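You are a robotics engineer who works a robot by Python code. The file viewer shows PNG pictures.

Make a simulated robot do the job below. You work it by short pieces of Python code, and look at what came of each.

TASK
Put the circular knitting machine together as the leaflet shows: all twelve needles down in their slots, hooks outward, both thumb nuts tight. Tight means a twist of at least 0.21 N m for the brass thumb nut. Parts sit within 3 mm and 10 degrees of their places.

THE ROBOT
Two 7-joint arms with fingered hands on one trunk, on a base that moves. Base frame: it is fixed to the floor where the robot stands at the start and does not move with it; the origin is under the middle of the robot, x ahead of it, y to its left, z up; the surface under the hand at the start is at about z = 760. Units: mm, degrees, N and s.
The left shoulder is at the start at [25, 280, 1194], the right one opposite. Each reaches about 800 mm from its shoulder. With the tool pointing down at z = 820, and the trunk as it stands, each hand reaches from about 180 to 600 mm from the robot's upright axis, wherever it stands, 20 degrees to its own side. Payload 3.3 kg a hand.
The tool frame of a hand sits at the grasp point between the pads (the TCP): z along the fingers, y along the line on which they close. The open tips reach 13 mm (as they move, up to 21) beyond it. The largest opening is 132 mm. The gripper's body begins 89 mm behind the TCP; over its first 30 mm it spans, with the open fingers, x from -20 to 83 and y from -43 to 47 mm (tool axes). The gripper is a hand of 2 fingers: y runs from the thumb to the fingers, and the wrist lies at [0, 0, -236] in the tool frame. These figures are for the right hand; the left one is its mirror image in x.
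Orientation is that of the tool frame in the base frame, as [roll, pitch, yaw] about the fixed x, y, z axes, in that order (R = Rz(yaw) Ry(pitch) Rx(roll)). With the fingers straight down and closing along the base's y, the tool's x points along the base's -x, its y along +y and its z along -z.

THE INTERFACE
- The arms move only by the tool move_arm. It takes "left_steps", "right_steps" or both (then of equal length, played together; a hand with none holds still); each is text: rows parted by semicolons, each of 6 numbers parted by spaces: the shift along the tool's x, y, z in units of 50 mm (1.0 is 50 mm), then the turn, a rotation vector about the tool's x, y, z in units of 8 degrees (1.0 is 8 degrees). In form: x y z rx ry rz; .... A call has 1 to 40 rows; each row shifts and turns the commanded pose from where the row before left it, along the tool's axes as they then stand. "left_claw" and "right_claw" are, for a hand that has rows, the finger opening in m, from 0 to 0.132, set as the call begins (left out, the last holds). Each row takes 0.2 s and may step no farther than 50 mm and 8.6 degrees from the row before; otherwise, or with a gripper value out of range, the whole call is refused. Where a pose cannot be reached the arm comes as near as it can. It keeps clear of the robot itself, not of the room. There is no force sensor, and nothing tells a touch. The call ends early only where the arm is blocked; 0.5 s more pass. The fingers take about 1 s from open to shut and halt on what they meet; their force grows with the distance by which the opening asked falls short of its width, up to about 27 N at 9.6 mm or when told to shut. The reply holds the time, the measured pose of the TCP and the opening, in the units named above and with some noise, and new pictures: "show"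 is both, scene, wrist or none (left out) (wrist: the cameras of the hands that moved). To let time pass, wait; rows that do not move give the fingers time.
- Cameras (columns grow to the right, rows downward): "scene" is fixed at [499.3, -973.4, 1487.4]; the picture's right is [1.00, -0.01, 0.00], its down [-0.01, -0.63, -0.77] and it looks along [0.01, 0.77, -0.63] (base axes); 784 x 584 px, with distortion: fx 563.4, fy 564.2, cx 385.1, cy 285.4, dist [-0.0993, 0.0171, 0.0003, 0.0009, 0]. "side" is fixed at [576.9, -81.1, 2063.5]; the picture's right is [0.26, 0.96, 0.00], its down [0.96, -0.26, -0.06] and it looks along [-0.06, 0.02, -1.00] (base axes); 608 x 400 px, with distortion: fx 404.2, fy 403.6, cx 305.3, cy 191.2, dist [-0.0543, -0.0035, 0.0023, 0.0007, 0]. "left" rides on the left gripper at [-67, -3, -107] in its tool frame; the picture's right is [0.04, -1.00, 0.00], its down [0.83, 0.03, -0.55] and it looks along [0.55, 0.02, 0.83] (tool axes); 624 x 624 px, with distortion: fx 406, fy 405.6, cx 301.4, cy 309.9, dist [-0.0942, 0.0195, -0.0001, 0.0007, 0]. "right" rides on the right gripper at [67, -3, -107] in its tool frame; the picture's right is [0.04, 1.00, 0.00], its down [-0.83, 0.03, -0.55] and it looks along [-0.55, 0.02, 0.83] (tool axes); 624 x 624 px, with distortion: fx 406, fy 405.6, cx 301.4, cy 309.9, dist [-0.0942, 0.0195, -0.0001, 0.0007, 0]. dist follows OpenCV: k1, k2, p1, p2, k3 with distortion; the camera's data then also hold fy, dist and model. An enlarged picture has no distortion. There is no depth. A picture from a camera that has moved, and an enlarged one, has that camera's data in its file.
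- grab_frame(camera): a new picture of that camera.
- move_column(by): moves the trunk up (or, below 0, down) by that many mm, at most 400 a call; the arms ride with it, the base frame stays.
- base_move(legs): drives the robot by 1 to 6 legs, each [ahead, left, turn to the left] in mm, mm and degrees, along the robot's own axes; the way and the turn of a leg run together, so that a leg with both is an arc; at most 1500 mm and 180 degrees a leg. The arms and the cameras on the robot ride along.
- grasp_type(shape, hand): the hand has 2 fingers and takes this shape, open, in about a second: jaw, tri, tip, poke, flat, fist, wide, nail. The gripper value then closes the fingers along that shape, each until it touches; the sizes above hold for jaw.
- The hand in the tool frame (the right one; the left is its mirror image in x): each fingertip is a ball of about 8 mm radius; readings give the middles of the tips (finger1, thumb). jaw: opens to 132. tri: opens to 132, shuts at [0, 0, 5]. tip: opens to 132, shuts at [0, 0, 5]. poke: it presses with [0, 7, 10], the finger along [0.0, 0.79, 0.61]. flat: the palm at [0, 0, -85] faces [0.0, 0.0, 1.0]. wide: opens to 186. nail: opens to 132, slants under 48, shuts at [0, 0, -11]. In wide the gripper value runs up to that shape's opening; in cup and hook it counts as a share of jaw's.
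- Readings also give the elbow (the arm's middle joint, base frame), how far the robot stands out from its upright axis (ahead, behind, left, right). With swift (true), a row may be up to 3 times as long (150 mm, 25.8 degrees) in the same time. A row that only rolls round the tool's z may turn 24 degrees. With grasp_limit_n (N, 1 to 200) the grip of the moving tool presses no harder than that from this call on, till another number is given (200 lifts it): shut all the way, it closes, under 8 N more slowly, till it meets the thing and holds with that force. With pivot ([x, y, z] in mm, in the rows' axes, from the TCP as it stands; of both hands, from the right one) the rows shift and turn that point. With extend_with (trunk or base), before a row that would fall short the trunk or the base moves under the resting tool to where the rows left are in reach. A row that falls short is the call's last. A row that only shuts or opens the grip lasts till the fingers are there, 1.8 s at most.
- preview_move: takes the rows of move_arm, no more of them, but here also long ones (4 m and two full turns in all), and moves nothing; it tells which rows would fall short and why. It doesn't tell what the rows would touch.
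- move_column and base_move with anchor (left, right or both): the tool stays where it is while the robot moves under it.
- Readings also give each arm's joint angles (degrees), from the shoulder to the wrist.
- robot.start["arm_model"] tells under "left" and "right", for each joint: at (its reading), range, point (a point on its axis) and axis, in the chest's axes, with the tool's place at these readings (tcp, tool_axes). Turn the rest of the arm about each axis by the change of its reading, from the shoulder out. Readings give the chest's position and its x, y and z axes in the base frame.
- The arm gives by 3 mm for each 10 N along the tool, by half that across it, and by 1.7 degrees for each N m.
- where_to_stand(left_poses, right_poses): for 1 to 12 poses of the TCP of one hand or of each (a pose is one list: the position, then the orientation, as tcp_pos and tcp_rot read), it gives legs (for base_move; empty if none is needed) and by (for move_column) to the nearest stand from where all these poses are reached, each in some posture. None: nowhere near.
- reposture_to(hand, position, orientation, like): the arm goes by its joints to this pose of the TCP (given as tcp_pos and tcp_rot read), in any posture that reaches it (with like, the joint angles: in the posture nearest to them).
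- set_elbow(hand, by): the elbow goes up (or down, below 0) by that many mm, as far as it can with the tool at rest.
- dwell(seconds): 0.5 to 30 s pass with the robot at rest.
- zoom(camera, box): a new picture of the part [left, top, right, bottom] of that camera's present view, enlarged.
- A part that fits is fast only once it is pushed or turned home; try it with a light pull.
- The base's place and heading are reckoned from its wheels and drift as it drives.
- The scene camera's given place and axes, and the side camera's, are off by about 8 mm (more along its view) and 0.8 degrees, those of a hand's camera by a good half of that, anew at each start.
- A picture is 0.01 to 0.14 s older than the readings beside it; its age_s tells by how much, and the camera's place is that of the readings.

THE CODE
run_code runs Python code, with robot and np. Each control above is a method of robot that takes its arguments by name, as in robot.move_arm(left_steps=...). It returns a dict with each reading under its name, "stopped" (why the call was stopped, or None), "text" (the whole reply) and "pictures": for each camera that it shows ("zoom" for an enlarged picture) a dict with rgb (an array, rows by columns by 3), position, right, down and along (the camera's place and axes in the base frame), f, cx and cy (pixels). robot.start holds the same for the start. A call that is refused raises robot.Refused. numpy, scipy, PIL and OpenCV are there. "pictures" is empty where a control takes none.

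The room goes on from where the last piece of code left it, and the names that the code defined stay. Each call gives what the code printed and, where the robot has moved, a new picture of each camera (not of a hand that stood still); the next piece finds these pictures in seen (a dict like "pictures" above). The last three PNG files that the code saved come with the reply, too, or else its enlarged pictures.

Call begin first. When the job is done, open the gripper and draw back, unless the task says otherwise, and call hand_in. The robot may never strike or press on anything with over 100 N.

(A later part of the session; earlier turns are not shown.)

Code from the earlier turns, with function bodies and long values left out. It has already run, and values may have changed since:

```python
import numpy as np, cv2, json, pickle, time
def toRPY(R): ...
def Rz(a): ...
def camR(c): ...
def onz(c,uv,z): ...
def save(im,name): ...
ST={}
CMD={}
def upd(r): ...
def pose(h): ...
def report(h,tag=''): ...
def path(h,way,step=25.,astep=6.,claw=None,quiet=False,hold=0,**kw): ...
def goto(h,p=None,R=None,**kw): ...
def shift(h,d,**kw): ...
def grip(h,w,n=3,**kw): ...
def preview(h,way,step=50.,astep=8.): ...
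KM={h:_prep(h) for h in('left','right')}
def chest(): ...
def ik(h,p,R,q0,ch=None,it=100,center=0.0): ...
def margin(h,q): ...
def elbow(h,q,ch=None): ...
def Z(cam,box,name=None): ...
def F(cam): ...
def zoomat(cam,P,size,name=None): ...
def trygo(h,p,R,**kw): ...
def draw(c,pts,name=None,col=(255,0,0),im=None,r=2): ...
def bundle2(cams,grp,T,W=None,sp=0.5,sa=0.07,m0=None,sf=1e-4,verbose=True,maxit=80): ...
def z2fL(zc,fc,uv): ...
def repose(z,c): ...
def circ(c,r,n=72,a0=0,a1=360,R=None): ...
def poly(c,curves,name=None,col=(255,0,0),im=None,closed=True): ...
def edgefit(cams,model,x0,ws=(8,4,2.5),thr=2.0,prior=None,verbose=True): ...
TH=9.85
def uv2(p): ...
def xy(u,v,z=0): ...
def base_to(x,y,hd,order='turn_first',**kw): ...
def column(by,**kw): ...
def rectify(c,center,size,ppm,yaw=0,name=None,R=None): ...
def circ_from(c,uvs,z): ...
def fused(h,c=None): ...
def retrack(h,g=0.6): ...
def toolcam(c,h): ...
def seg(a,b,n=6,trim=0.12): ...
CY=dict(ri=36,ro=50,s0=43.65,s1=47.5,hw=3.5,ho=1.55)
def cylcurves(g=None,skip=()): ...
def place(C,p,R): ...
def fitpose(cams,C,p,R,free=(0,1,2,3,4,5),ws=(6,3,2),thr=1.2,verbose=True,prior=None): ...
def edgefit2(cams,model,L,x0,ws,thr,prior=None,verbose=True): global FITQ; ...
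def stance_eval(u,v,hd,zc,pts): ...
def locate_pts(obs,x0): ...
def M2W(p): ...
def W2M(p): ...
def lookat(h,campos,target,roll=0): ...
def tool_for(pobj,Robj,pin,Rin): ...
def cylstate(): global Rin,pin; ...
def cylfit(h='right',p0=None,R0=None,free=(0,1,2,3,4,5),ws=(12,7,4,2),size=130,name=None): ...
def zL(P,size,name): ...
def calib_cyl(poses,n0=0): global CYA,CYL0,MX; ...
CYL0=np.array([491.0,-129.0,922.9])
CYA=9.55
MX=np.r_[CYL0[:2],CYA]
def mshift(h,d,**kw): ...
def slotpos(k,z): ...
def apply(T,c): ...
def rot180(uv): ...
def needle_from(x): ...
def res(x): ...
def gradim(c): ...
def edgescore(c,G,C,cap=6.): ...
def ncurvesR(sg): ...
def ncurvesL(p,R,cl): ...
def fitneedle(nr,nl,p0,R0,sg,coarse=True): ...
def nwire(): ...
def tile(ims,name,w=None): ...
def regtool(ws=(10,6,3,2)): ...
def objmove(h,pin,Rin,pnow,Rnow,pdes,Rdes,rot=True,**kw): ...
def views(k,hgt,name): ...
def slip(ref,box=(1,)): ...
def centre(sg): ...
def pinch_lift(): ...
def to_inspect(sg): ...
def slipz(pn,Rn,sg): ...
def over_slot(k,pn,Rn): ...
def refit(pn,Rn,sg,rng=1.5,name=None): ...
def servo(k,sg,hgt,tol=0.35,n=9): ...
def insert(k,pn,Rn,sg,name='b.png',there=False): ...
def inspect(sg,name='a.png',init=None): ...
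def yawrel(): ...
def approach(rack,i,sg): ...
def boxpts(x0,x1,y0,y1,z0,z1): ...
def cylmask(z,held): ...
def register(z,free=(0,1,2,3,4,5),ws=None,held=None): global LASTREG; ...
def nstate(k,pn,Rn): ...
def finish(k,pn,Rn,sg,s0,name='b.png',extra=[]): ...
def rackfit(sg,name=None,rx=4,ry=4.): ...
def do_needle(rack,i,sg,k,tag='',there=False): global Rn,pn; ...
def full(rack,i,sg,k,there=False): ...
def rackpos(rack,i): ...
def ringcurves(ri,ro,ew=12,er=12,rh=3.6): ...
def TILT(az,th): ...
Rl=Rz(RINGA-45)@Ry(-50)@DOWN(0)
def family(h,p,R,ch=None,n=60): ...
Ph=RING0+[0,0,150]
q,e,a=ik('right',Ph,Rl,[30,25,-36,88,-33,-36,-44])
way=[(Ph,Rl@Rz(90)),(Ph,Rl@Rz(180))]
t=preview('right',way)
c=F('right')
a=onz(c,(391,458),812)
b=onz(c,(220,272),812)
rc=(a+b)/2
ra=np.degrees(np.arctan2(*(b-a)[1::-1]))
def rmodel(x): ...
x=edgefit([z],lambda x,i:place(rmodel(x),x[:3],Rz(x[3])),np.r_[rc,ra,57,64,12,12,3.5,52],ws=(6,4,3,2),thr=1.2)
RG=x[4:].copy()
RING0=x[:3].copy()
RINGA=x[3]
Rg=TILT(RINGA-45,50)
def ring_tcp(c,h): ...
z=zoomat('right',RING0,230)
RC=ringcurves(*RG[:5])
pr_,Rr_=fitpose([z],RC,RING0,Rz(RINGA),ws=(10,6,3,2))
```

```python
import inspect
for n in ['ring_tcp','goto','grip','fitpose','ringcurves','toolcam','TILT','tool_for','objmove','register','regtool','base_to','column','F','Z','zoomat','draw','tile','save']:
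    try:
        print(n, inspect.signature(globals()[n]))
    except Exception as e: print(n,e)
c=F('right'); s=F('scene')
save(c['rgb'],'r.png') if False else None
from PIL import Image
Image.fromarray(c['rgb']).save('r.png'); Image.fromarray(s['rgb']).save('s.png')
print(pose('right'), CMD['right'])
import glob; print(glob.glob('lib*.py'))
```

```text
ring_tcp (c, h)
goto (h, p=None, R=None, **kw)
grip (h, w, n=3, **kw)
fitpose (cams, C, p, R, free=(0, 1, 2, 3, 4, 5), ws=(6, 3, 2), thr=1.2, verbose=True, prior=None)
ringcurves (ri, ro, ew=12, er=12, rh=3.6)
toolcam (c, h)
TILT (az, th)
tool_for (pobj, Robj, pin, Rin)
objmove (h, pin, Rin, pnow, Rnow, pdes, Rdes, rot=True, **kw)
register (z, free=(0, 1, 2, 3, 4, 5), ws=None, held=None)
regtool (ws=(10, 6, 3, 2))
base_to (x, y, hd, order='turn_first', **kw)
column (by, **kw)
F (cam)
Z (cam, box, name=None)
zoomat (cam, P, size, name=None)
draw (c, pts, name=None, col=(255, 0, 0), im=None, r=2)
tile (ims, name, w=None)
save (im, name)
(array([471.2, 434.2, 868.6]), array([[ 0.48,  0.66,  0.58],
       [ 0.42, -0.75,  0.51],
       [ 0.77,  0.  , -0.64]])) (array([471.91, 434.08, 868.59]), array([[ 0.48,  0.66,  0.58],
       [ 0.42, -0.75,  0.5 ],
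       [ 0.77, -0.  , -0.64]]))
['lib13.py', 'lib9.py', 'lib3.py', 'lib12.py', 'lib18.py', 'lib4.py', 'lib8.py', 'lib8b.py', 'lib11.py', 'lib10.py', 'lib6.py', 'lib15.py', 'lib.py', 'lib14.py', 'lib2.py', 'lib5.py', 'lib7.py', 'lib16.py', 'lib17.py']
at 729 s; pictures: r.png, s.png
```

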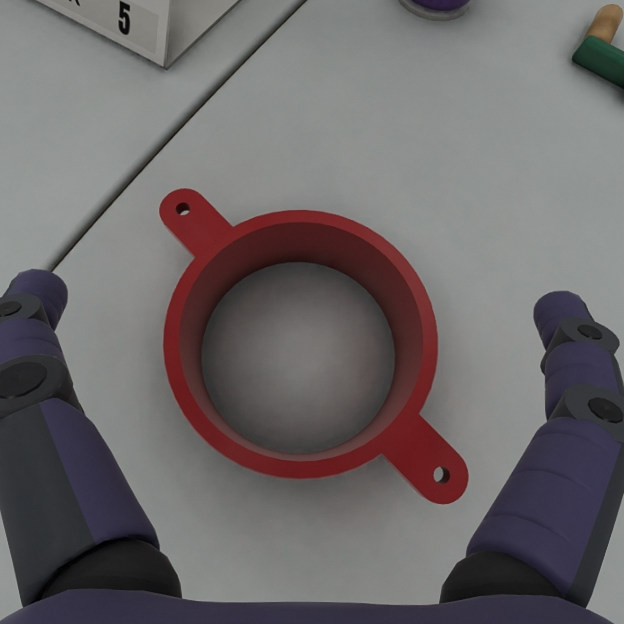

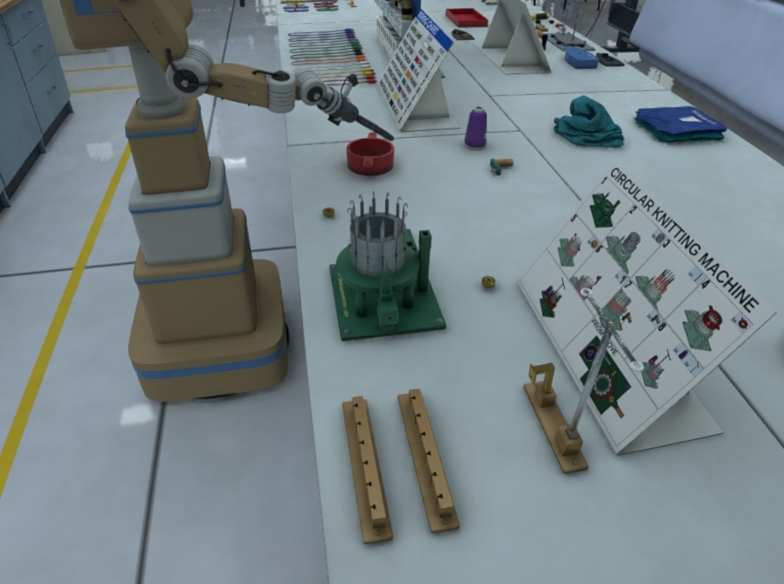

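```python
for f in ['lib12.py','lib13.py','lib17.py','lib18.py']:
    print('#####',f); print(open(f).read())
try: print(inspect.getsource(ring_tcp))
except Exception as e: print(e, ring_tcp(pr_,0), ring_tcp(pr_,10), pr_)
```

```text
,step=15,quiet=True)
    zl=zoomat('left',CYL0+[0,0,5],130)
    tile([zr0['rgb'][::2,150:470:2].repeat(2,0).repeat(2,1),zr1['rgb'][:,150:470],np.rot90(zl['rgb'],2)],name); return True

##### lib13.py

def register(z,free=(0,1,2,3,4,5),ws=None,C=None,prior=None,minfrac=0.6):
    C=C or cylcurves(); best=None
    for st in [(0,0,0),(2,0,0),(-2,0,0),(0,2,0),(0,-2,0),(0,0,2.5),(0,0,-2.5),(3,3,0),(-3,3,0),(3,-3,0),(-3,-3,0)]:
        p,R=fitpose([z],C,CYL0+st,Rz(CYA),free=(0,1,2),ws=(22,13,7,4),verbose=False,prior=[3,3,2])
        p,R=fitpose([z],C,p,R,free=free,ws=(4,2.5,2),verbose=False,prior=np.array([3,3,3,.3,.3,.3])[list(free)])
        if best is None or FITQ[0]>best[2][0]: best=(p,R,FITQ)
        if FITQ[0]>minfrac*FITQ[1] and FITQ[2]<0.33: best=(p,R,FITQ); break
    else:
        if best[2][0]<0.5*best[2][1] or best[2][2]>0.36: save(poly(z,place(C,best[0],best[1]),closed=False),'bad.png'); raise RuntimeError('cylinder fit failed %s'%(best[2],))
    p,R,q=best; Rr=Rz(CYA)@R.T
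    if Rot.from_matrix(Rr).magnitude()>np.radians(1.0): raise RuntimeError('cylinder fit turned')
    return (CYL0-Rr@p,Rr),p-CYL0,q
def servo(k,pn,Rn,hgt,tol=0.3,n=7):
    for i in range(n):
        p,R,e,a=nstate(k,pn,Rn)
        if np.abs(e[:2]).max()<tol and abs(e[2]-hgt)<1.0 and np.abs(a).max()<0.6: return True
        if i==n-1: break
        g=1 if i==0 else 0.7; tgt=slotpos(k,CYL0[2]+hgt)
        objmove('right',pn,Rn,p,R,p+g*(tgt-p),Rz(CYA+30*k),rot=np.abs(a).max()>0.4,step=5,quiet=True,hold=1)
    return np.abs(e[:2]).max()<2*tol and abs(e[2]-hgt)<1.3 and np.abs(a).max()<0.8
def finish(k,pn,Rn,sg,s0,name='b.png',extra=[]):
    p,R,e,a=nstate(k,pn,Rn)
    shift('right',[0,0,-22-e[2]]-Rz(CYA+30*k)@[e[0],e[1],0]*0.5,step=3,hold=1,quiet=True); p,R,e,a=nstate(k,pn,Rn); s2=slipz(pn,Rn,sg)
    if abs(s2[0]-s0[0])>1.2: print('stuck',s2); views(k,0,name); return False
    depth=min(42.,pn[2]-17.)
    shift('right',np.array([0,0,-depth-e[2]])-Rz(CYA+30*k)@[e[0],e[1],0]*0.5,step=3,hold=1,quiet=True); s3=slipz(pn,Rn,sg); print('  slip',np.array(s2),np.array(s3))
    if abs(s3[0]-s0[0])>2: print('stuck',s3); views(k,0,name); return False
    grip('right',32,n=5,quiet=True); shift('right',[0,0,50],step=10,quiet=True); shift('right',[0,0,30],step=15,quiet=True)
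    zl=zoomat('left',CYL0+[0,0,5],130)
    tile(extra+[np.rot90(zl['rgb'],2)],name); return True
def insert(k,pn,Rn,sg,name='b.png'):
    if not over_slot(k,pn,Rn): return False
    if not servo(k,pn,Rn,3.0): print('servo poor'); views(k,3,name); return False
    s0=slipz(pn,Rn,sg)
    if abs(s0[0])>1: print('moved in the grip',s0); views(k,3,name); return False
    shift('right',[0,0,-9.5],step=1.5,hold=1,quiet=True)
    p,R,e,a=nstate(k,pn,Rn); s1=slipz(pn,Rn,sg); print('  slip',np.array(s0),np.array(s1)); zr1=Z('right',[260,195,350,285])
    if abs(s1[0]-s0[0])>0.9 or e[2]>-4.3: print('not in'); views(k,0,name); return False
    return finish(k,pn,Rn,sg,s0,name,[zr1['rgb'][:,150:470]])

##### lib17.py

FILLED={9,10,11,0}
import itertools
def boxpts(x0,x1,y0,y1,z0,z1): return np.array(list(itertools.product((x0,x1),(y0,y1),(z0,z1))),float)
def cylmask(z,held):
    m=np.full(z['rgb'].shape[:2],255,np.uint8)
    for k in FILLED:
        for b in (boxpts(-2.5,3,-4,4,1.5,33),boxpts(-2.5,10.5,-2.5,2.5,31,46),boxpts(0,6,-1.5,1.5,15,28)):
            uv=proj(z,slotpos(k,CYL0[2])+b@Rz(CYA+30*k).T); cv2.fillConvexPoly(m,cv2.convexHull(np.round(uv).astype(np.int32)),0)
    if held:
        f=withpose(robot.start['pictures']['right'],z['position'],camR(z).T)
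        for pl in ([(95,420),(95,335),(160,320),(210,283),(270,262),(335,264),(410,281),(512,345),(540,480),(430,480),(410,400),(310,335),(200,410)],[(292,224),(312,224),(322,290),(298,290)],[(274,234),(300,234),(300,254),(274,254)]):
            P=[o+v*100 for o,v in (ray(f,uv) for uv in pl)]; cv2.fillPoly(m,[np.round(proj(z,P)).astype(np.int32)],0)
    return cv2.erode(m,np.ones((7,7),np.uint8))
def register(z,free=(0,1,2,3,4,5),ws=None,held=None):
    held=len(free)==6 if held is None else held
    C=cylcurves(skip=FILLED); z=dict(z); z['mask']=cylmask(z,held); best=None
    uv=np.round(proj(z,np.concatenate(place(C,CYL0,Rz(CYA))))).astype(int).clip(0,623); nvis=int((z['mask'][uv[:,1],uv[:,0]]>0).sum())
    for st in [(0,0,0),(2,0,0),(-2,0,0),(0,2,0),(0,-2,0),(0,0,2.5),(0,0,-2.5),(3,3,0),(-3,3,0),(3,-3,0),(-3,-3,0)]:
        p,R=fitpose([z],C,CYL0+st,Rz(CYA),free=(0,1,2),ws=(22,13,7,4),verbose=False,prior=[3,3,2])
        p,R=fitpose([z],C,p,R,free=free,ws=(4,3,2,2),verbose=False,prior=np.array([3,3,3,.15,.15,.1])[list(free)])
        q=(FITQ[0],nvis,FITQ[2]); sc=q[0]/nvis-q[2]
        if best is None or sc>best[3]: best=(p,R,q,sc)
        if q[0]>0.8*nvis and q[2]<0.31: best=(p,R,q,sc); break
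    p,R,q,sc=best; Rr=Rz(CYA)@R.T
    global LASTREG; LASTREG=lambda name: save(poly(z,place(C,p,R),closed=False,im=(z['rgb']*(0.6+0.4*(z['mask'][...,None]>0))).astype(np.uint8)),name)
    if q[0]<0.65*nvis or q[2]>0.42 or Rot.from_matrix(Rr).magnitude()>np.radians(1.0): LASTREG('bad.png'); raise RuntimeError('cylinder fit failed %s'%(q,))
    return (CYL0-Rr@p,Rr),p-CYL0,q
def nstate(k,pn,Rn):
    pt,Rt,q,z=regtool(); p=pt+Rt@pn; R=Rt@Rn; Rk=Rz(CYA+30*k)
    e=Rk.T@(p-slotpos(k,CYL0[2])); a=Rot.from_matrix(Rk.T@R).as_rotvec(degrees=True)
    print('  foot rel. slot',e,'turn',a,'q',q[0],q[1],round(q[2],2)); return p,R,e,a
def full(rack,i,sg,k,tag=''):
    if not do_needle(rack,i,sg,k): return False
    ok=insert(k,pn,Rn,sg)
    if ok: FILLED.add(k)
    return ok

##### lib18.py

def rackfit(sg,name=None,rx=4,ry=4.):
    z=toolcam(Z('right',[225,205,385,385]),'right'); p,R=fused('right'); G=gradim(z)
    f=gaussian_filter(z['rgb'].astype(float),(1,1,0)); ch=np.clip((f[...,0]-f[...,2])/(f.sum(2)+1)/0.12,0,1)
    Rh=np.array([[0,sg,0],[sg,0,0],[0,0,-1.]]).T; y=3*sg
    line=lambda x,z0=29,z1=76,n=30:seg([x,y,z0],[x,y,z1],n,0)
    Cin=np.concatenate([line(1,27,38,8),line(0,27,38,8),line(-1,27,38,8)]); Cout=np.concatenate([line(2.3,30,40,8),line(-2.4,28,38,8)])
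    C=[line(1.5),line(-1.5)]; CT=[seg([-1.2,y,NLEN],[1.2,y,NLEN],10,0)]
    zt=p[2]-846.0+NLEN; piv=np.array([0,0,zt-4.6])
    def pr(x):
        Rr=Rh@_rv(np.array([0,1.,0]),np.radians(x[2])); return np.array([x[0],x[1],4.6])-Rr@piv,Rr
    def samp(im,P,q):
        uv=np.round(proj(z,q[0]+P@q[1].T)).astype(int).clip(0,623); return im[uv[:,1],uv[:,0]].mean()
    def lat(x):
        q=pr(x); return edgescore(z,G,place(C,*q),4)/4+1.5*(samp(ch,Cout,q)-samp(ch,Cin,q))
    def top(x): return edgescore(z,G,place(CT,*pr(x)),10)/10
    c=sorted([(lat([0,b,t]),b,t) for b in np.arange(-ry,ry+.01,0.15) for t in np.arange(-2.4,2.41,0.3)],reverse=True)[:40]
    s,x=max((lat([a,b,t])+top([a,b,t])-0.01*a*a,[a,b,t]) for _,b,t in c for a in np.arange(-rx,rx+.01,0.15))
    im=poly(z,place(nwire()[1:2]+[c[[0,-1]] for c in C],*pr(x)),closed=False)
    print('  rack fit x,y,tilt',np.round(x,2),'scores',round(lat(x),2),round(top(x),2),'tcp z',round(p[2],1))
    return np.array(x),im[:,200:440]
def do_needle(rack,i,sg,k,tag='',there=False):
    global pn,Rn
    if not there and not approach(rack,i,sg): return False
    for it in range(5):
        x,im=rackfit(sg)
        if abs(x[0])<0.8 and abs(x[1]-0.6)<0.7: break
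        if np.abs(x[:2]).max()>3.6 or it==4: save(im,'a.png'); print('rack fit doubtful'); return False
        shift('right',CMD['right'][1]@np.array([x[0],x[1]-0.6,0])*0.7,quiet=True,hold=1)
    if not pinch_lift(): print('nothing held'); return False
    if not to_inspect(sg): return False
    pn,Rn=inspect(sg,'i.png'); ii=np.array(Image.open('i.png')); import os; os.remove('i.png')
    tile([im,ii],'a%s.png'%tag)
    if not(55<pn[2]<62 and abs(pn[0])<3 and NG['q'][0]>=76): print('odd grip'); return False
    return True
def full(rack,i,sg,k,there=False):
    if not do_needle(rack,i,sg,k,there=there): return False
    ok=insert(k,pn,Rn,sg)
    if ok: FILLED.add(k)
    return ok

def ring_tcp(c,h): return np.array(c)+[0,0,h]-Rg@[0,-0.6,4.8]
at 729 s; pictures: none, as the robot has not moved
```

```python
goto('right',ring_tcp(pr_,20),Rg,step=12,hold=1)
c=F('right'); print(ST['right_fingertips'])
p_,R_=fitpose([c],RC,pr_,Rz(86.3),free=(0,1,2,5),ws=(10,6,3,2)); print(p_,toRPY(R_))
save(poly(c,place(RC,p_,R_),closed=False),'a.png')
pt,Rt=pose('right'); print([pt+Rt@np.array(f) for f in ST['right_fingertips']])
```

```text
right t 729.9 pos [472.9 434.  835.2] rpy [-179.9  -50.1   41.1] err [-0.09  0.08  0.67] [ 0.11 -0.03  0.19] open 153.7 q [ 19  -6  11  56 -26 -31  70] 
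[[0.1, 86.9, -2.0], [0.2, -87.0, -3.0]]
fit [ 0.75 -0.16 -1.43  0.03] n 283 of 292 med 0.24
[476.12 436.63 810.02] [ 0.    0.   86.33]
[array([529.01, 367.62, 836.46]), array([413.99, 498.05, 837.38])]
at 730 s; pictures: scene, right, side, a.png
```

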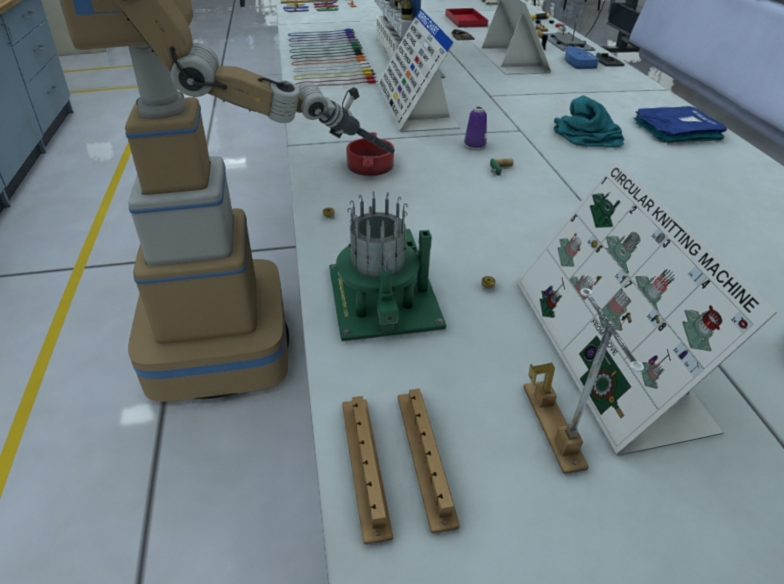

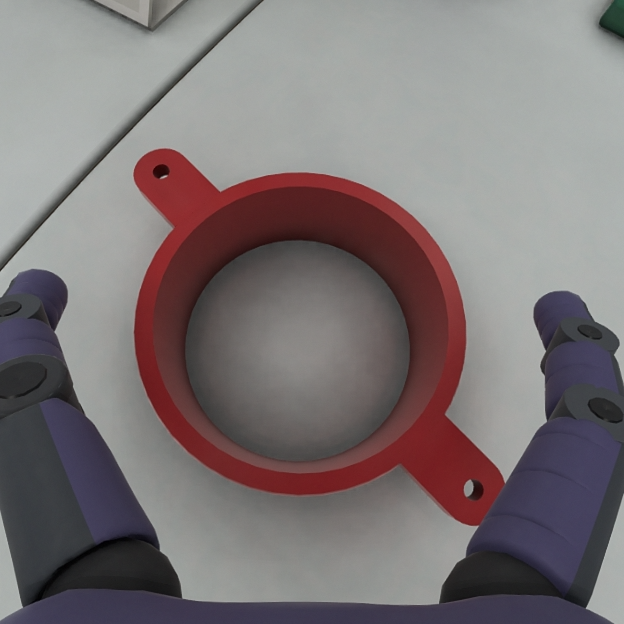

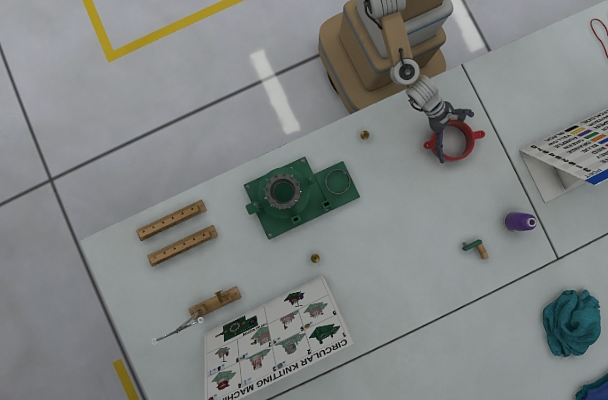

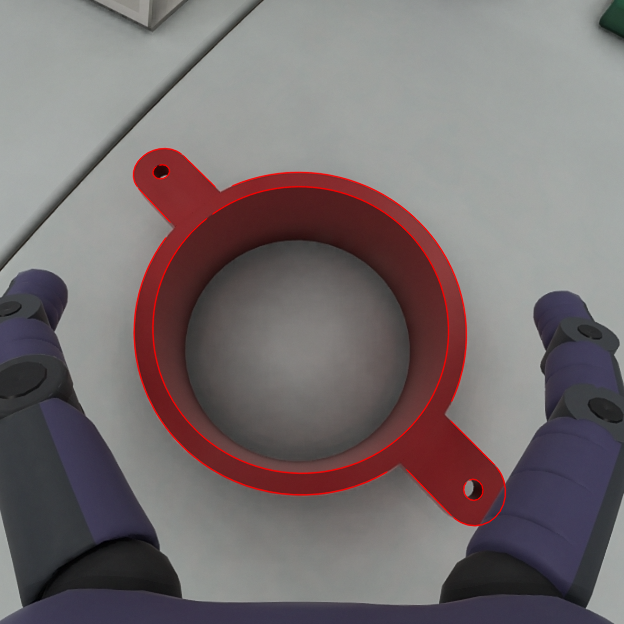

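```python
pr_=np.array([476.0,436.6,810.2])
goto('right',ring_tcp(pr_,-8),Rg,step=8,hold=1)
grip('right',138,n=4)
c=F('right'); print(ST['right_fingertips'])
p_,R_=fitpose([c],RC,pr_,Rz(86.3),free=(0,1,2,5),ws=(10,6,3,2)); print(p_,toRPY(R_))
tc=toolcam(c,'right'); Rt=camR(c).T@camR(tc); pt=c['position']-Rt@tc['position']
print('ring in tool',Rt.T@(p_-pt))
print([pt+Rt@np.array(f)-p_ for f in ST['right_fingertips']])
```

```text
right t 731.0 pos [473.5 435.7 805.4] rpy [179.9 -50.2  41.1] err [-0.12  1.96  0.11] [ 0.08 -0.19  0.03] open 153.7 q [ 23  -5  11  43 -25 -22  66] 
 right t 733.2 pos [473.5 435.6 805.6] rpy [180.  -50.   41.1] err [-0.12  1.86  0.31] [-0.   -0.    0.11] open 137.7 q [ 23  -5  11  43 -25 -22  66] 
[[-0.3, 77.0, 4.1], [-0.1, -78.2, 2.1]]
fit [-0.34 -0.9   0.26  0.05] n 258 of 292 med 0.24
[475.66 435.7  810.46] [ 0.    0.   86.35]
ring in tool [ 4.51 -0.72 -1.63]
[array([ 52.07, -57.7 ,  -7.42]), array([-51.03,  58.3 ,  -5.87])]
at 733 s; pictures: scene, right, side
```

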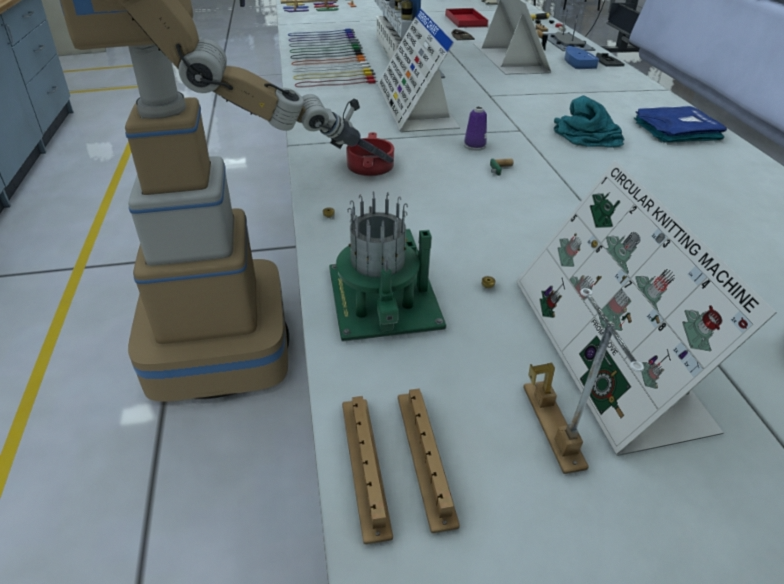

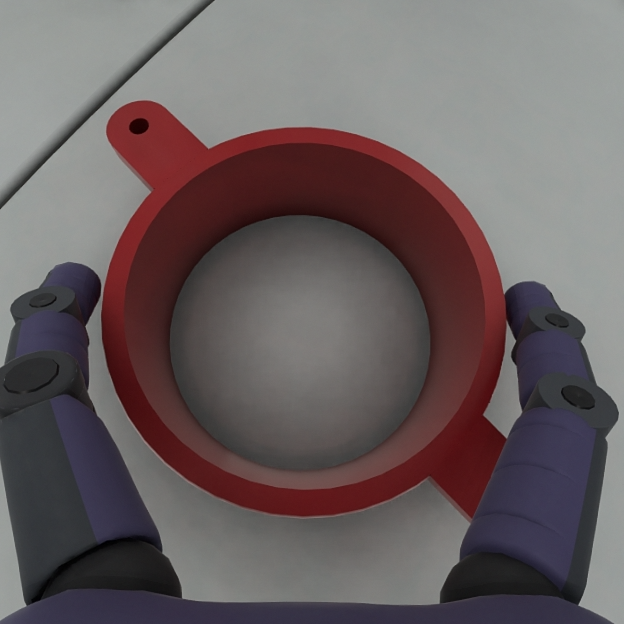

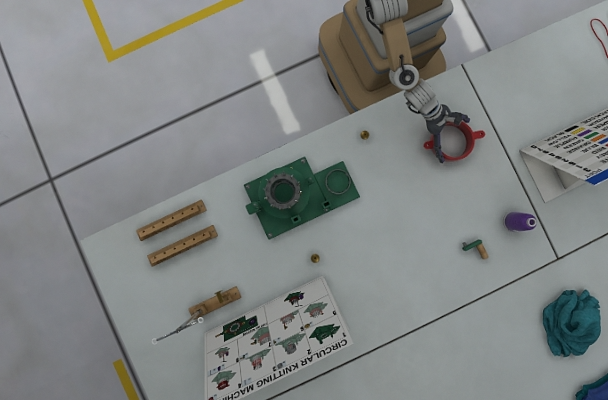

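```python
a=np.radians(41.)
shift('right',[-1.8*np.cos(a),-1.8*np.sin(a),0],hold=1,quiet=True)
grip('right',130,n=3); print(ST['right_fingertips'])
grip('right',105,n=6); print(ST['right_fingertips'])
def ringin(p0=None,R0=None,name=None,ws=(10,6,3,2)):
    c=toolcam(F('right'),'right')
    p,R=fitpose([c],RC,RIN[0] if p0 is None else p0,RIN[1] if R0 is None else R0,ws=ws)
    if name: save(poly(c,place(RC,p,R),closed=False),name)
    Rt=pose('right')[1]; print('ring in tool',p,'world rpy',toRPY(Rt@R))
    return p,R
RIN=ringin(np.array([4.5,-.7,0]),pose('right')[1].T@Rz(86.35))
shift('right',[0,0,12],step=3,hold=1); print(ST['right_fingertips'])
RIN=ringin(name='a.png')
```

```text
right t 734.7 pos [471.8 433.5 805.6] rpy [180.  -50.   41.1] err [-0.46  0.95  0.31] [-0.   -0.    0.11] open 131.3 q [ 23  -5  11  43 -25 -22  66] 
[[-0.4, 73.6, 5.1], [-0.2, -72.9, 5.0]]
 right t 736.3 pos [471.5 433.2 805.7] rpy [180.  -50.   41.1] err [-0.76  0.65  0.41] [-0.   -0.    0.11] open 128.0 q [ 23  -5  11  44 -25 -23  66] 
[[0.1, 71.3, 6.1], [0.0, -71.4, 4.8]]
fit [ 1.57  0.07 -0.51  0.16  0.05  0.11] n 253 of 292 med 0.23
ring in tool [ 6.07 -0.63 -0.51] world rpy [ 0.09 -0.17 86.4 ]
 right t 737.6 pos [471.4 435.3 817. ] rpy [180.  -50.   41.2] err [-0.86  2.75 -0.29] [-0.   -0.    0.21] open 127.9 q [ 21  -5  11  50 -25 -26  68] 
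[[0.1, 71.3, 6.1], [0.0, -71.4, 4.8]]
fit [-0.14 -0.02  0.2   0.01  0.17  0.01] n 252 of 292 med 0.23
ring in tool [ 5.93 -0.65 -0.31] world rpy [-0.02 -0.3  86.5 ]
at 738 s; pictures: scene, right, side, a.png
```

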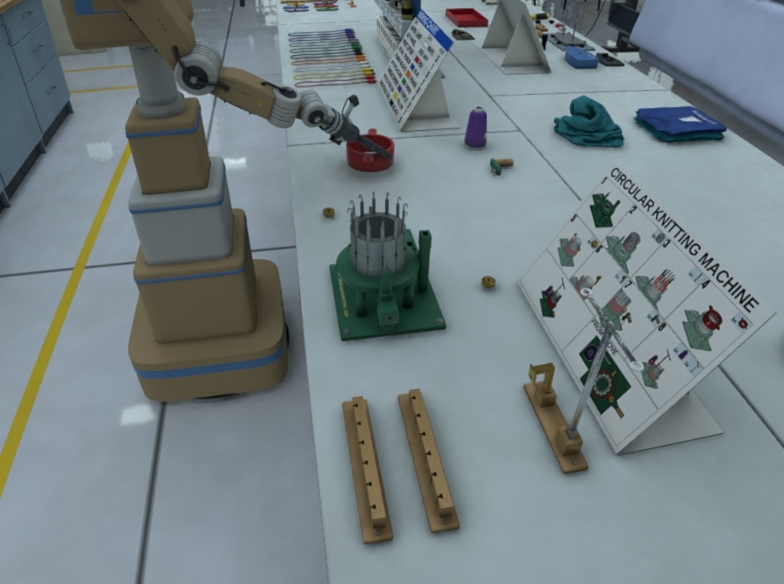

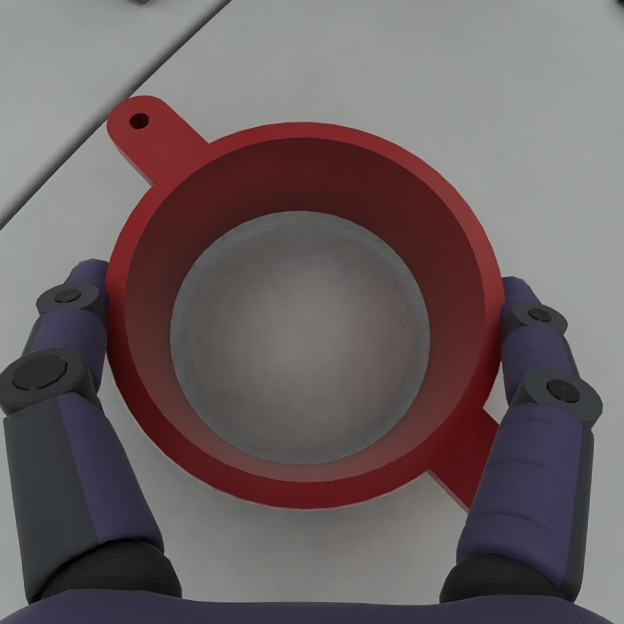

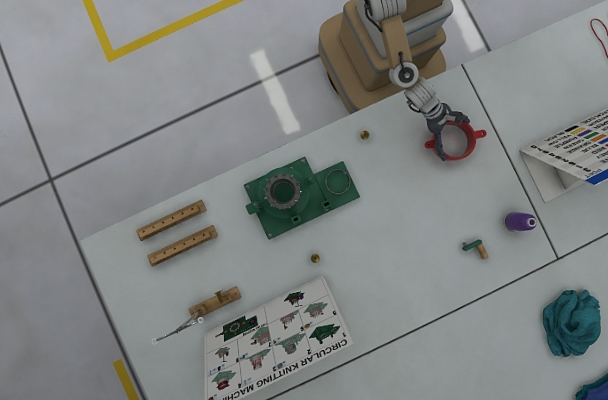

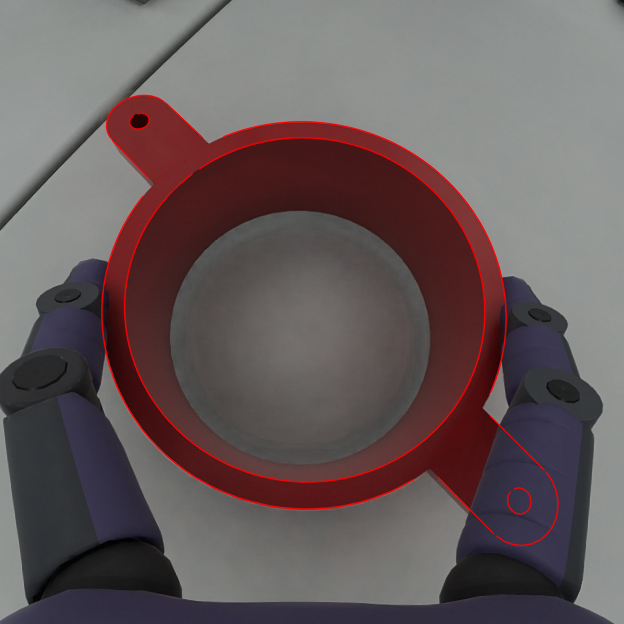

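```python
shift('right',[0,0,80],step=12,hold=1)
RIN=ringin()
p,R=CMD['right']; print(preview('right',[(p*[1,1,0]+[0,0,1045],R)]))
q=np.array(ST['right_joint angles'])
for z in (950,1000,1045):
    q,e,a=ik('right',p*[1,1,0]+[0,0,z],R,q); print(z,q.round(),e,a,margin('right',q).min())
print(KM['right'][5], chest(), pose('left'))
print({k:v for k,v in ST.items() if 'base' in k or 'stand' in k or 'column' in k})
import dis
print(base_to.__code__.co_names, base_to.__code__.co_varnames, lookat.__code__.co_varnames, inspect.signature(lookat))
```

```text
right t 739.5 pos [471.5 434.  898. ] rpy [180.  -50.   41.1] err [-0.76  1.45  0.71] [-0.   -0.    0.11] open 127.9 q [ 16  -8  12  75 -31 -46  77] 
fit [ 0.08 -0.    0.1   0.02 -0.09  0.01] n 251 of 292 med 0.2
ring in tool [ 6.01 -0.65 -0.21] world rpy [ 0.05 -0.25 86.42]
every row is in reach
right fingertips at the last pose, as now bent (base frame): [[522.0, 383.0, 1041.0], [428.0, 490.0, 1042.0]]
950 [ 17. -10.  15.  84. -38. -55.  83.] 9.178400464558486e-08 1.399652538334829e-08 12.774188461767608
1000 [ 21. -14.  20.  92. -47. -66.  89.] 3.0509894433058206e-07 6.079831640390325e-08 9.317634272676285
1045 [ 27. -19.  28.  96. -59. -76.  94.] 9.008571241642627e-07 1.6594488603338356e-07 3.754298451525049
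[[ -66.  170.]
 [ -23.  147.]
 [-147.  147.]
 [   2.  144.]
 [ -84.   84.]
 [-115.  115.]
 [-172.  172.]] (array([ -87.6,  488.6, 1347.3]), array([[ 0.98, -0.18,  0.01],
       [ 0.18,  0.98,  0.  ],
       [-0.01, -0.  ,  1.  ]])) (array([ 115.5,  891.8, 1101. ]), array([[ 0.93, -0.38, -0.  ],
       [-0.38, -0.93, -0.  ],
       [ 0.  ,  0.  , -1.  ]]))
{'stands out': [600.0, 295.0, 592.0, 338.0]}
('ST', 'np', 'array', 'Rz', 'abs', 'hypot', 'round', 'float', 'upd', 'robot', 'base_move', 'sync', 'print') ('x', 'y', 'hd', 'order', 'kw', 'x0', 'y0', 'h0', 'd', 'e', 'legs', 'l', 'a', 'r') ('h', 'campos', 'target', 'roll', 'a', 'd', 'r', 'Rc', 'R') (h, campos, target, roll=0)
at 740 s; pictures: scene, right, side
```

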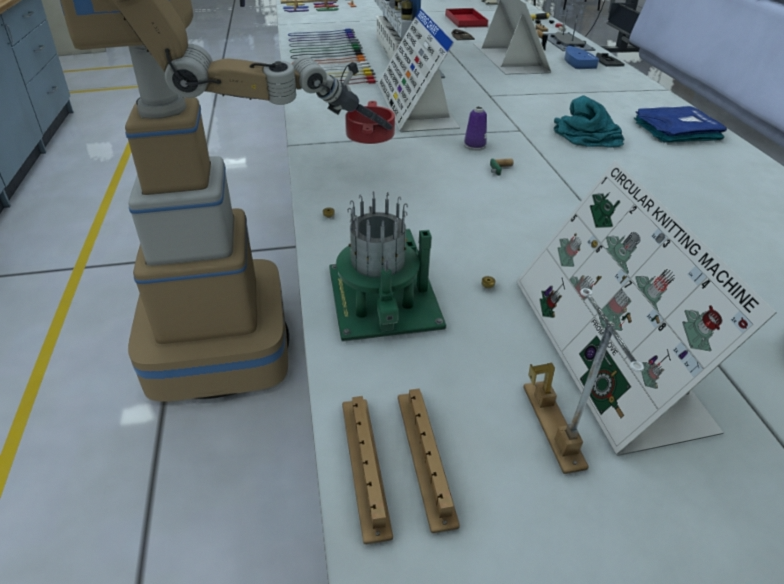

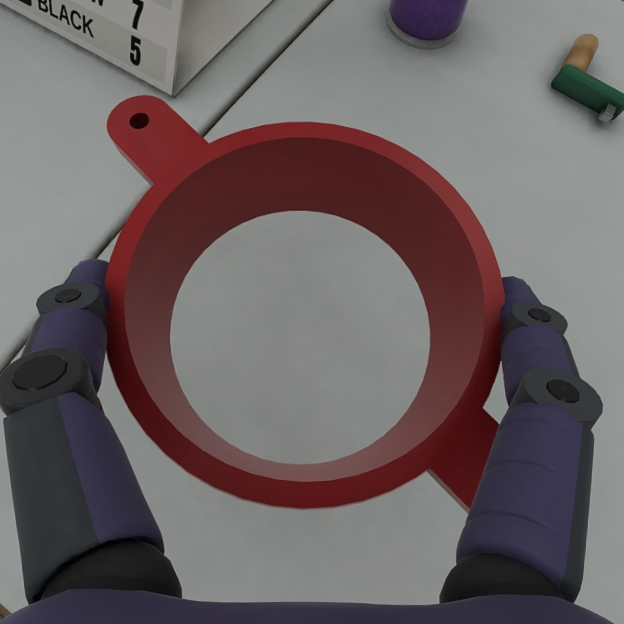

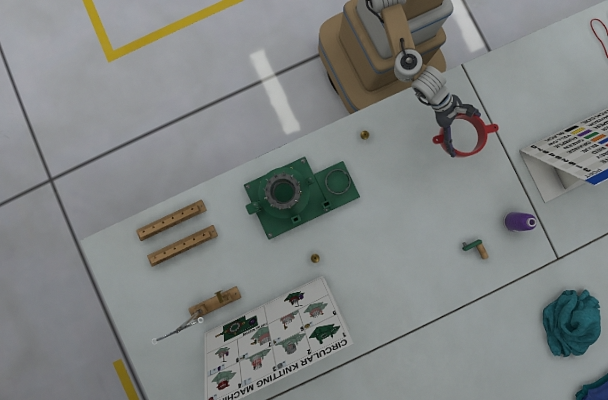

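```python
print(robot.start['chest position'])
column(100); print(chest(), pose('right')[0], pose('left')[0], ST['stopped']); report('right')
```

```text
[10.4, -1.9, 1192.7]
chest [-87.9, 487.0, 1446.5] None
(array([ -87.9,  487. , 1446.5]), array([[ 0.98, -0.18,  0.  ],
       [ 0.18,  0.98,  0.  ],
       [-0.  , -0.  ,  1.  ]])) [472.8 434.4 997.3] [ 117.6  891.6 1198.7] None
 right t 741.3 pos [472.8 434.4 997.3] rpy [180.  -50.   41.1] err [0. 0. 0.] [0. 0. 0.] open 127.9 q [ 16  -8  12  74 -31 -45  77]
at 741 s; pictures: scene, right, left, side
```

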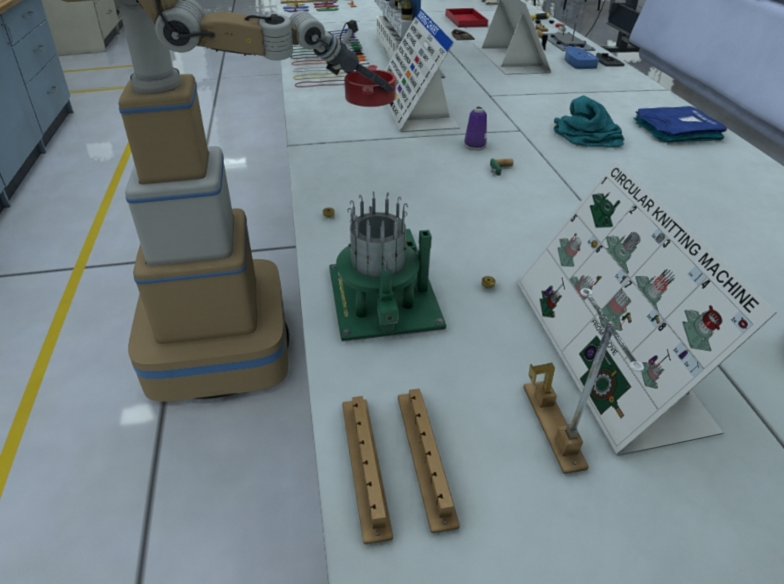

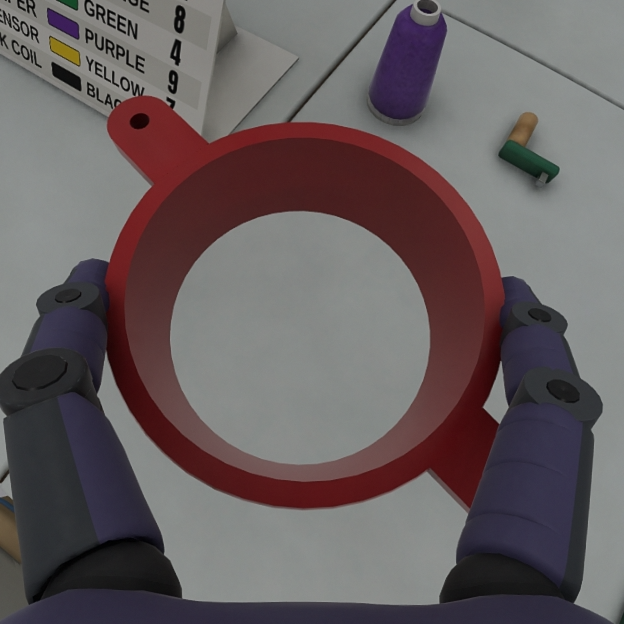

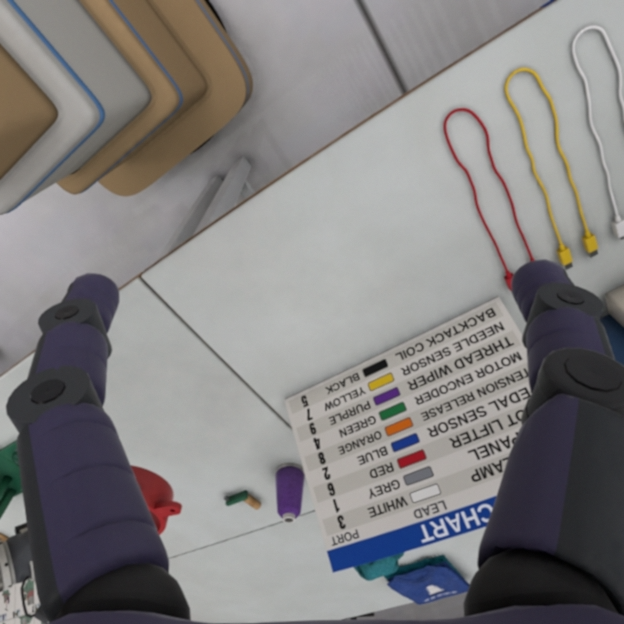

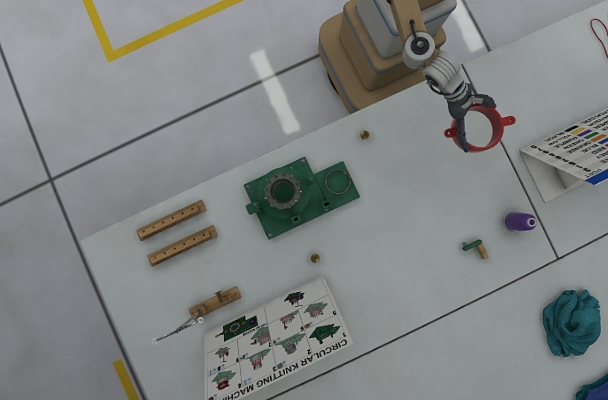

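```python
shift('right',[0,0,58],step=15,hold=1)
base_to(-62,-205,23.5,order='move_first')
report('right'); print(ST['stopped'])
RIN=ringin(name='a.png')
```

```text
right t 742.5 pos [ 472.1  433.7 1054.4] rpy [179.9 -50.   41.1] err [-0.7 -0.7 -0.9] [-0.05 -0.04 -0.08] open 128.1 q [ 17 -10  15  86 -39 -57  84] 
base [-59.0, -209.9, 23.7] None [601.0, 309.0, 594.0, 339.0]
 right t 747.4 pos [ 504.1 -127.3 1054.7] rpy [-180.   -50.    54.3] err [0. 0. 0.] [0. 0. 0.] open 128.0 q [ 17 -10  15  86 -39 -57  84] 
None
fit [ 0.09  0.31  0.35 -0.17  0.09 -0.01] n 246 of 292 med 0.23
ring in tool [ 6.1  -0.34  0.14] world rpy [-0.09 -0.23 99.49]
at 747 s; pictures: scene, right, left, side, a.png
```

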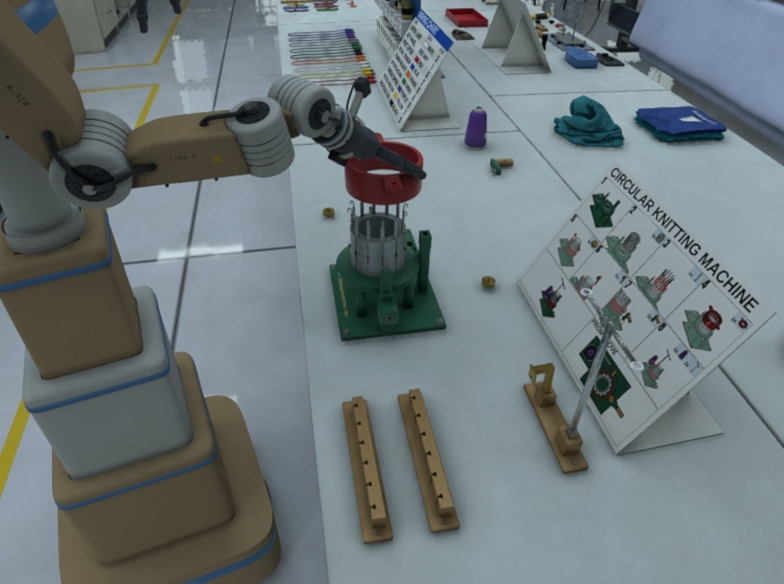

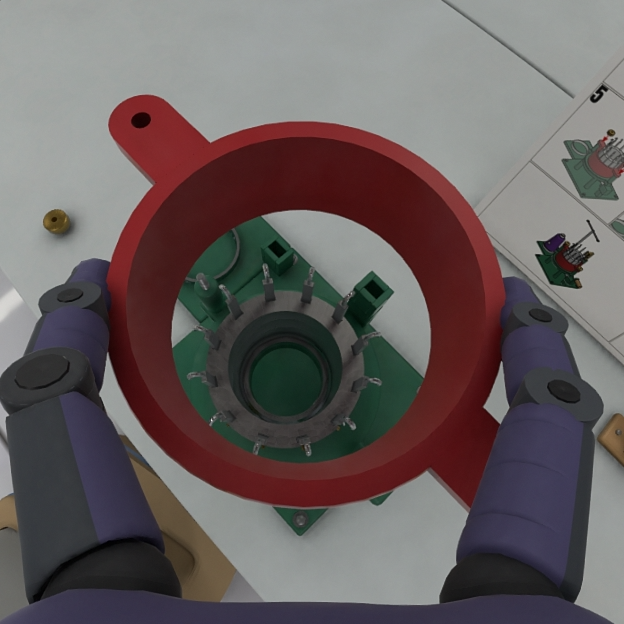

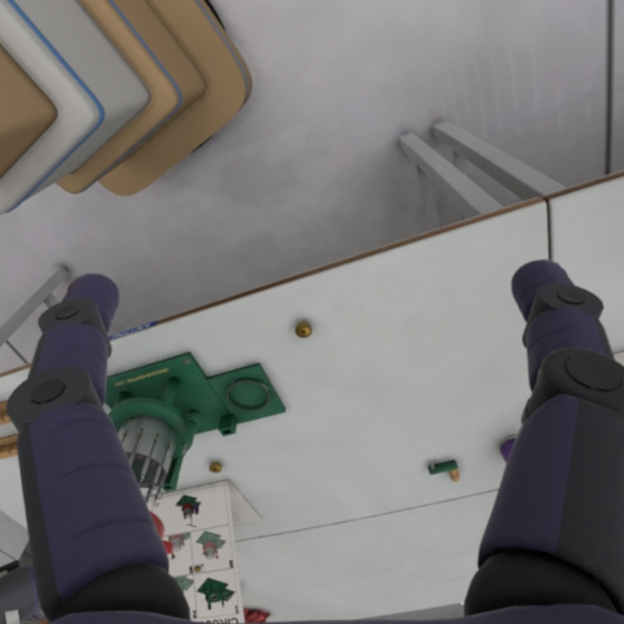

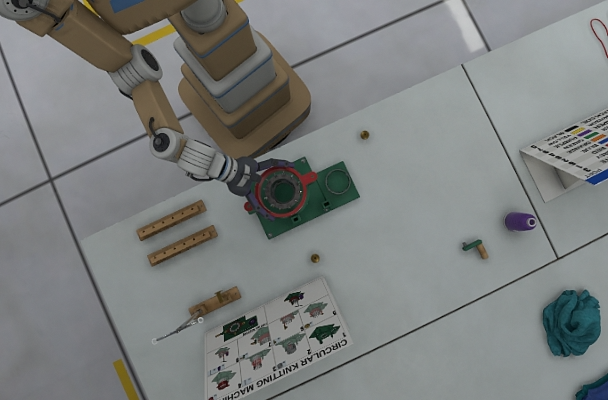

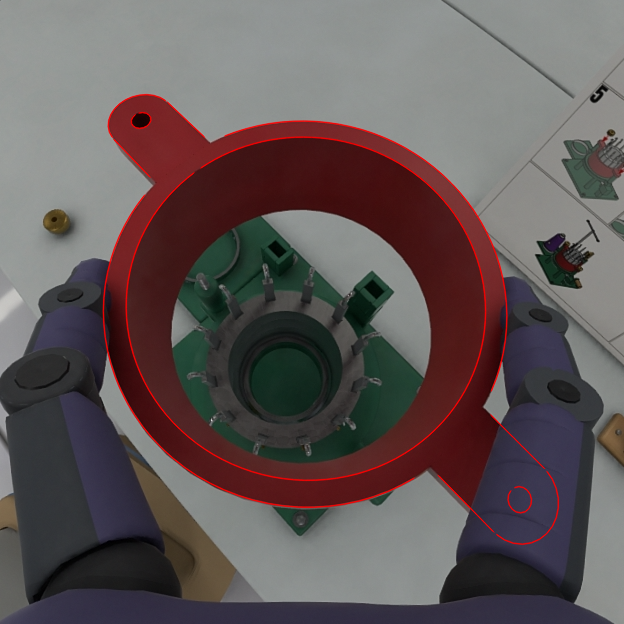

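```python
c=F('right'); P0=onz(c,(285,366),922.9); print(P0)
z=Z('right',[165,200,435,470])
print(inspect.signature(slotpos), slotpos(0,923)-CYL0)
def cylfit2(z,P0,A0,free=(0,1,2,5),name=None,ws=(20,12,6,3,2)):
    C=[circ([0,0,0],CY['ri'],120)]+[circ([0,0,0],CY['ro'],6,30*k+8,30*k+22) for k in range(12)]
    p,R=fitpose([z],C,P0,Rz(A0),free=(0,1,2),ws=ws,prior=[5,5,1])
    if name:
        W=place(C,p,R)+[p+np.array([[42.55+dx,dy,31.5] for dx,dy in ((1.5,3),(1.5,-3),(4.5,-3),(4.5,3),(1.5,3))])@(R@Rz(30*k)).T for k in range(12)]
        W+=[p+circ([0,88,-10],3,16)@R.T,p+circ([0,-88,-10],3,16)@R.T,p+np.array([[88+a,b,-22.9] for a,b in((5,5),(5,-5),(-5,-5),(-5,5),(5,5))])@R.T]
        save(poly(z,W,closed=False),name)
    return p,R
p,R=cylfit2(z,P0,CYA,name='a.png'); print(p); save(z['rgb'],'b.png')
```

```text
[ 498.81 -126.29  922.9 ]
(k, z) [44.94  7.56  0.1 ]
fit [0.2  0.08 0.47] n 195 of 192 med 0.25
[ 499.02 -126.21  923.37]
at 747 s; pictures: a.png, b.png
```

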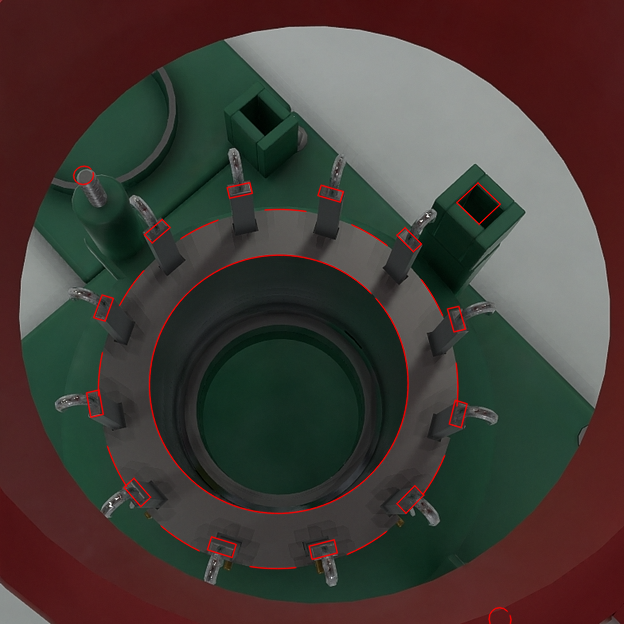

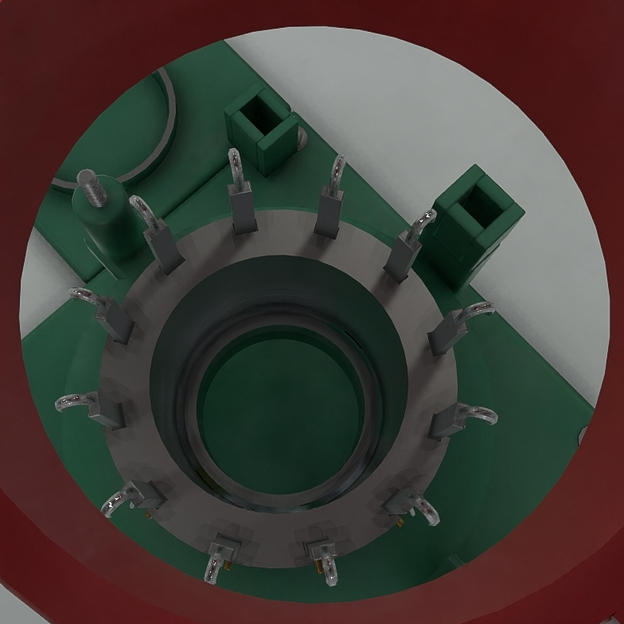

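```python
CYL0=np.array([499.0,-126.2,923.0]); print(MX); MX=[499.0,-126.2,CYA] if isinstance(MX,list) else np.array([499.0,-126.2,CYA]); print(M2W([0,0,0]))
for cp in ([-110,280,1030],[-150,250,1030],[-180,220,1020]):
    pl,Rl=lookat('left',M2W(cp),M2W([0,10,935])); print(pl,W2M(pl),toRPY(Rl)); print(preview('left',[(pl,Rl)])[:400])
print(CMD['left'],ST['left_joint angles'])
```

```text
[ 491.   -129.      9.55]
[ 499.  -126.2    0. ]
[406.66  30.52 987.16] [-65.06 169.87 987.16] [178.07 -38.37 -55.2 ]
every row is in reach
left fingertips at the last pose, as now bent (base frame): [[346.0, -13.0, 985.0], [470.0, 69.0, 981.0]]
[388.3    6.77 986.11] [-87.1  149.5  986.11] [178.1  -37.86 -45.38]
every row is in reach
left fingertips at the last pose, as now bent (base frame): [[337.0, -46.0, 984.0], [445.0, 56.0, 980.0]]
[376.9  -15.73 979.17] [-102.08  129.2   979.17] [178.   -39.33 -36.73]
every row is in reach
left fingertips at the last pose, as now bent (base frame): [[334.0, -76.0, 977.0], [425.0, 41.0, 973.0]]
(array([  52.9,  236.1, 1201.5]), array([[ 0.99, -0.15,  0.  ],
       [-0.15, -0.99,  0.  ],
       [ 0.  , -0.  , -1.  ]])) [122.1, 62.7, -113.6, 134.4, -83.9, 13.6, 36.9]
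at 747 s; pictures: scene, side
```

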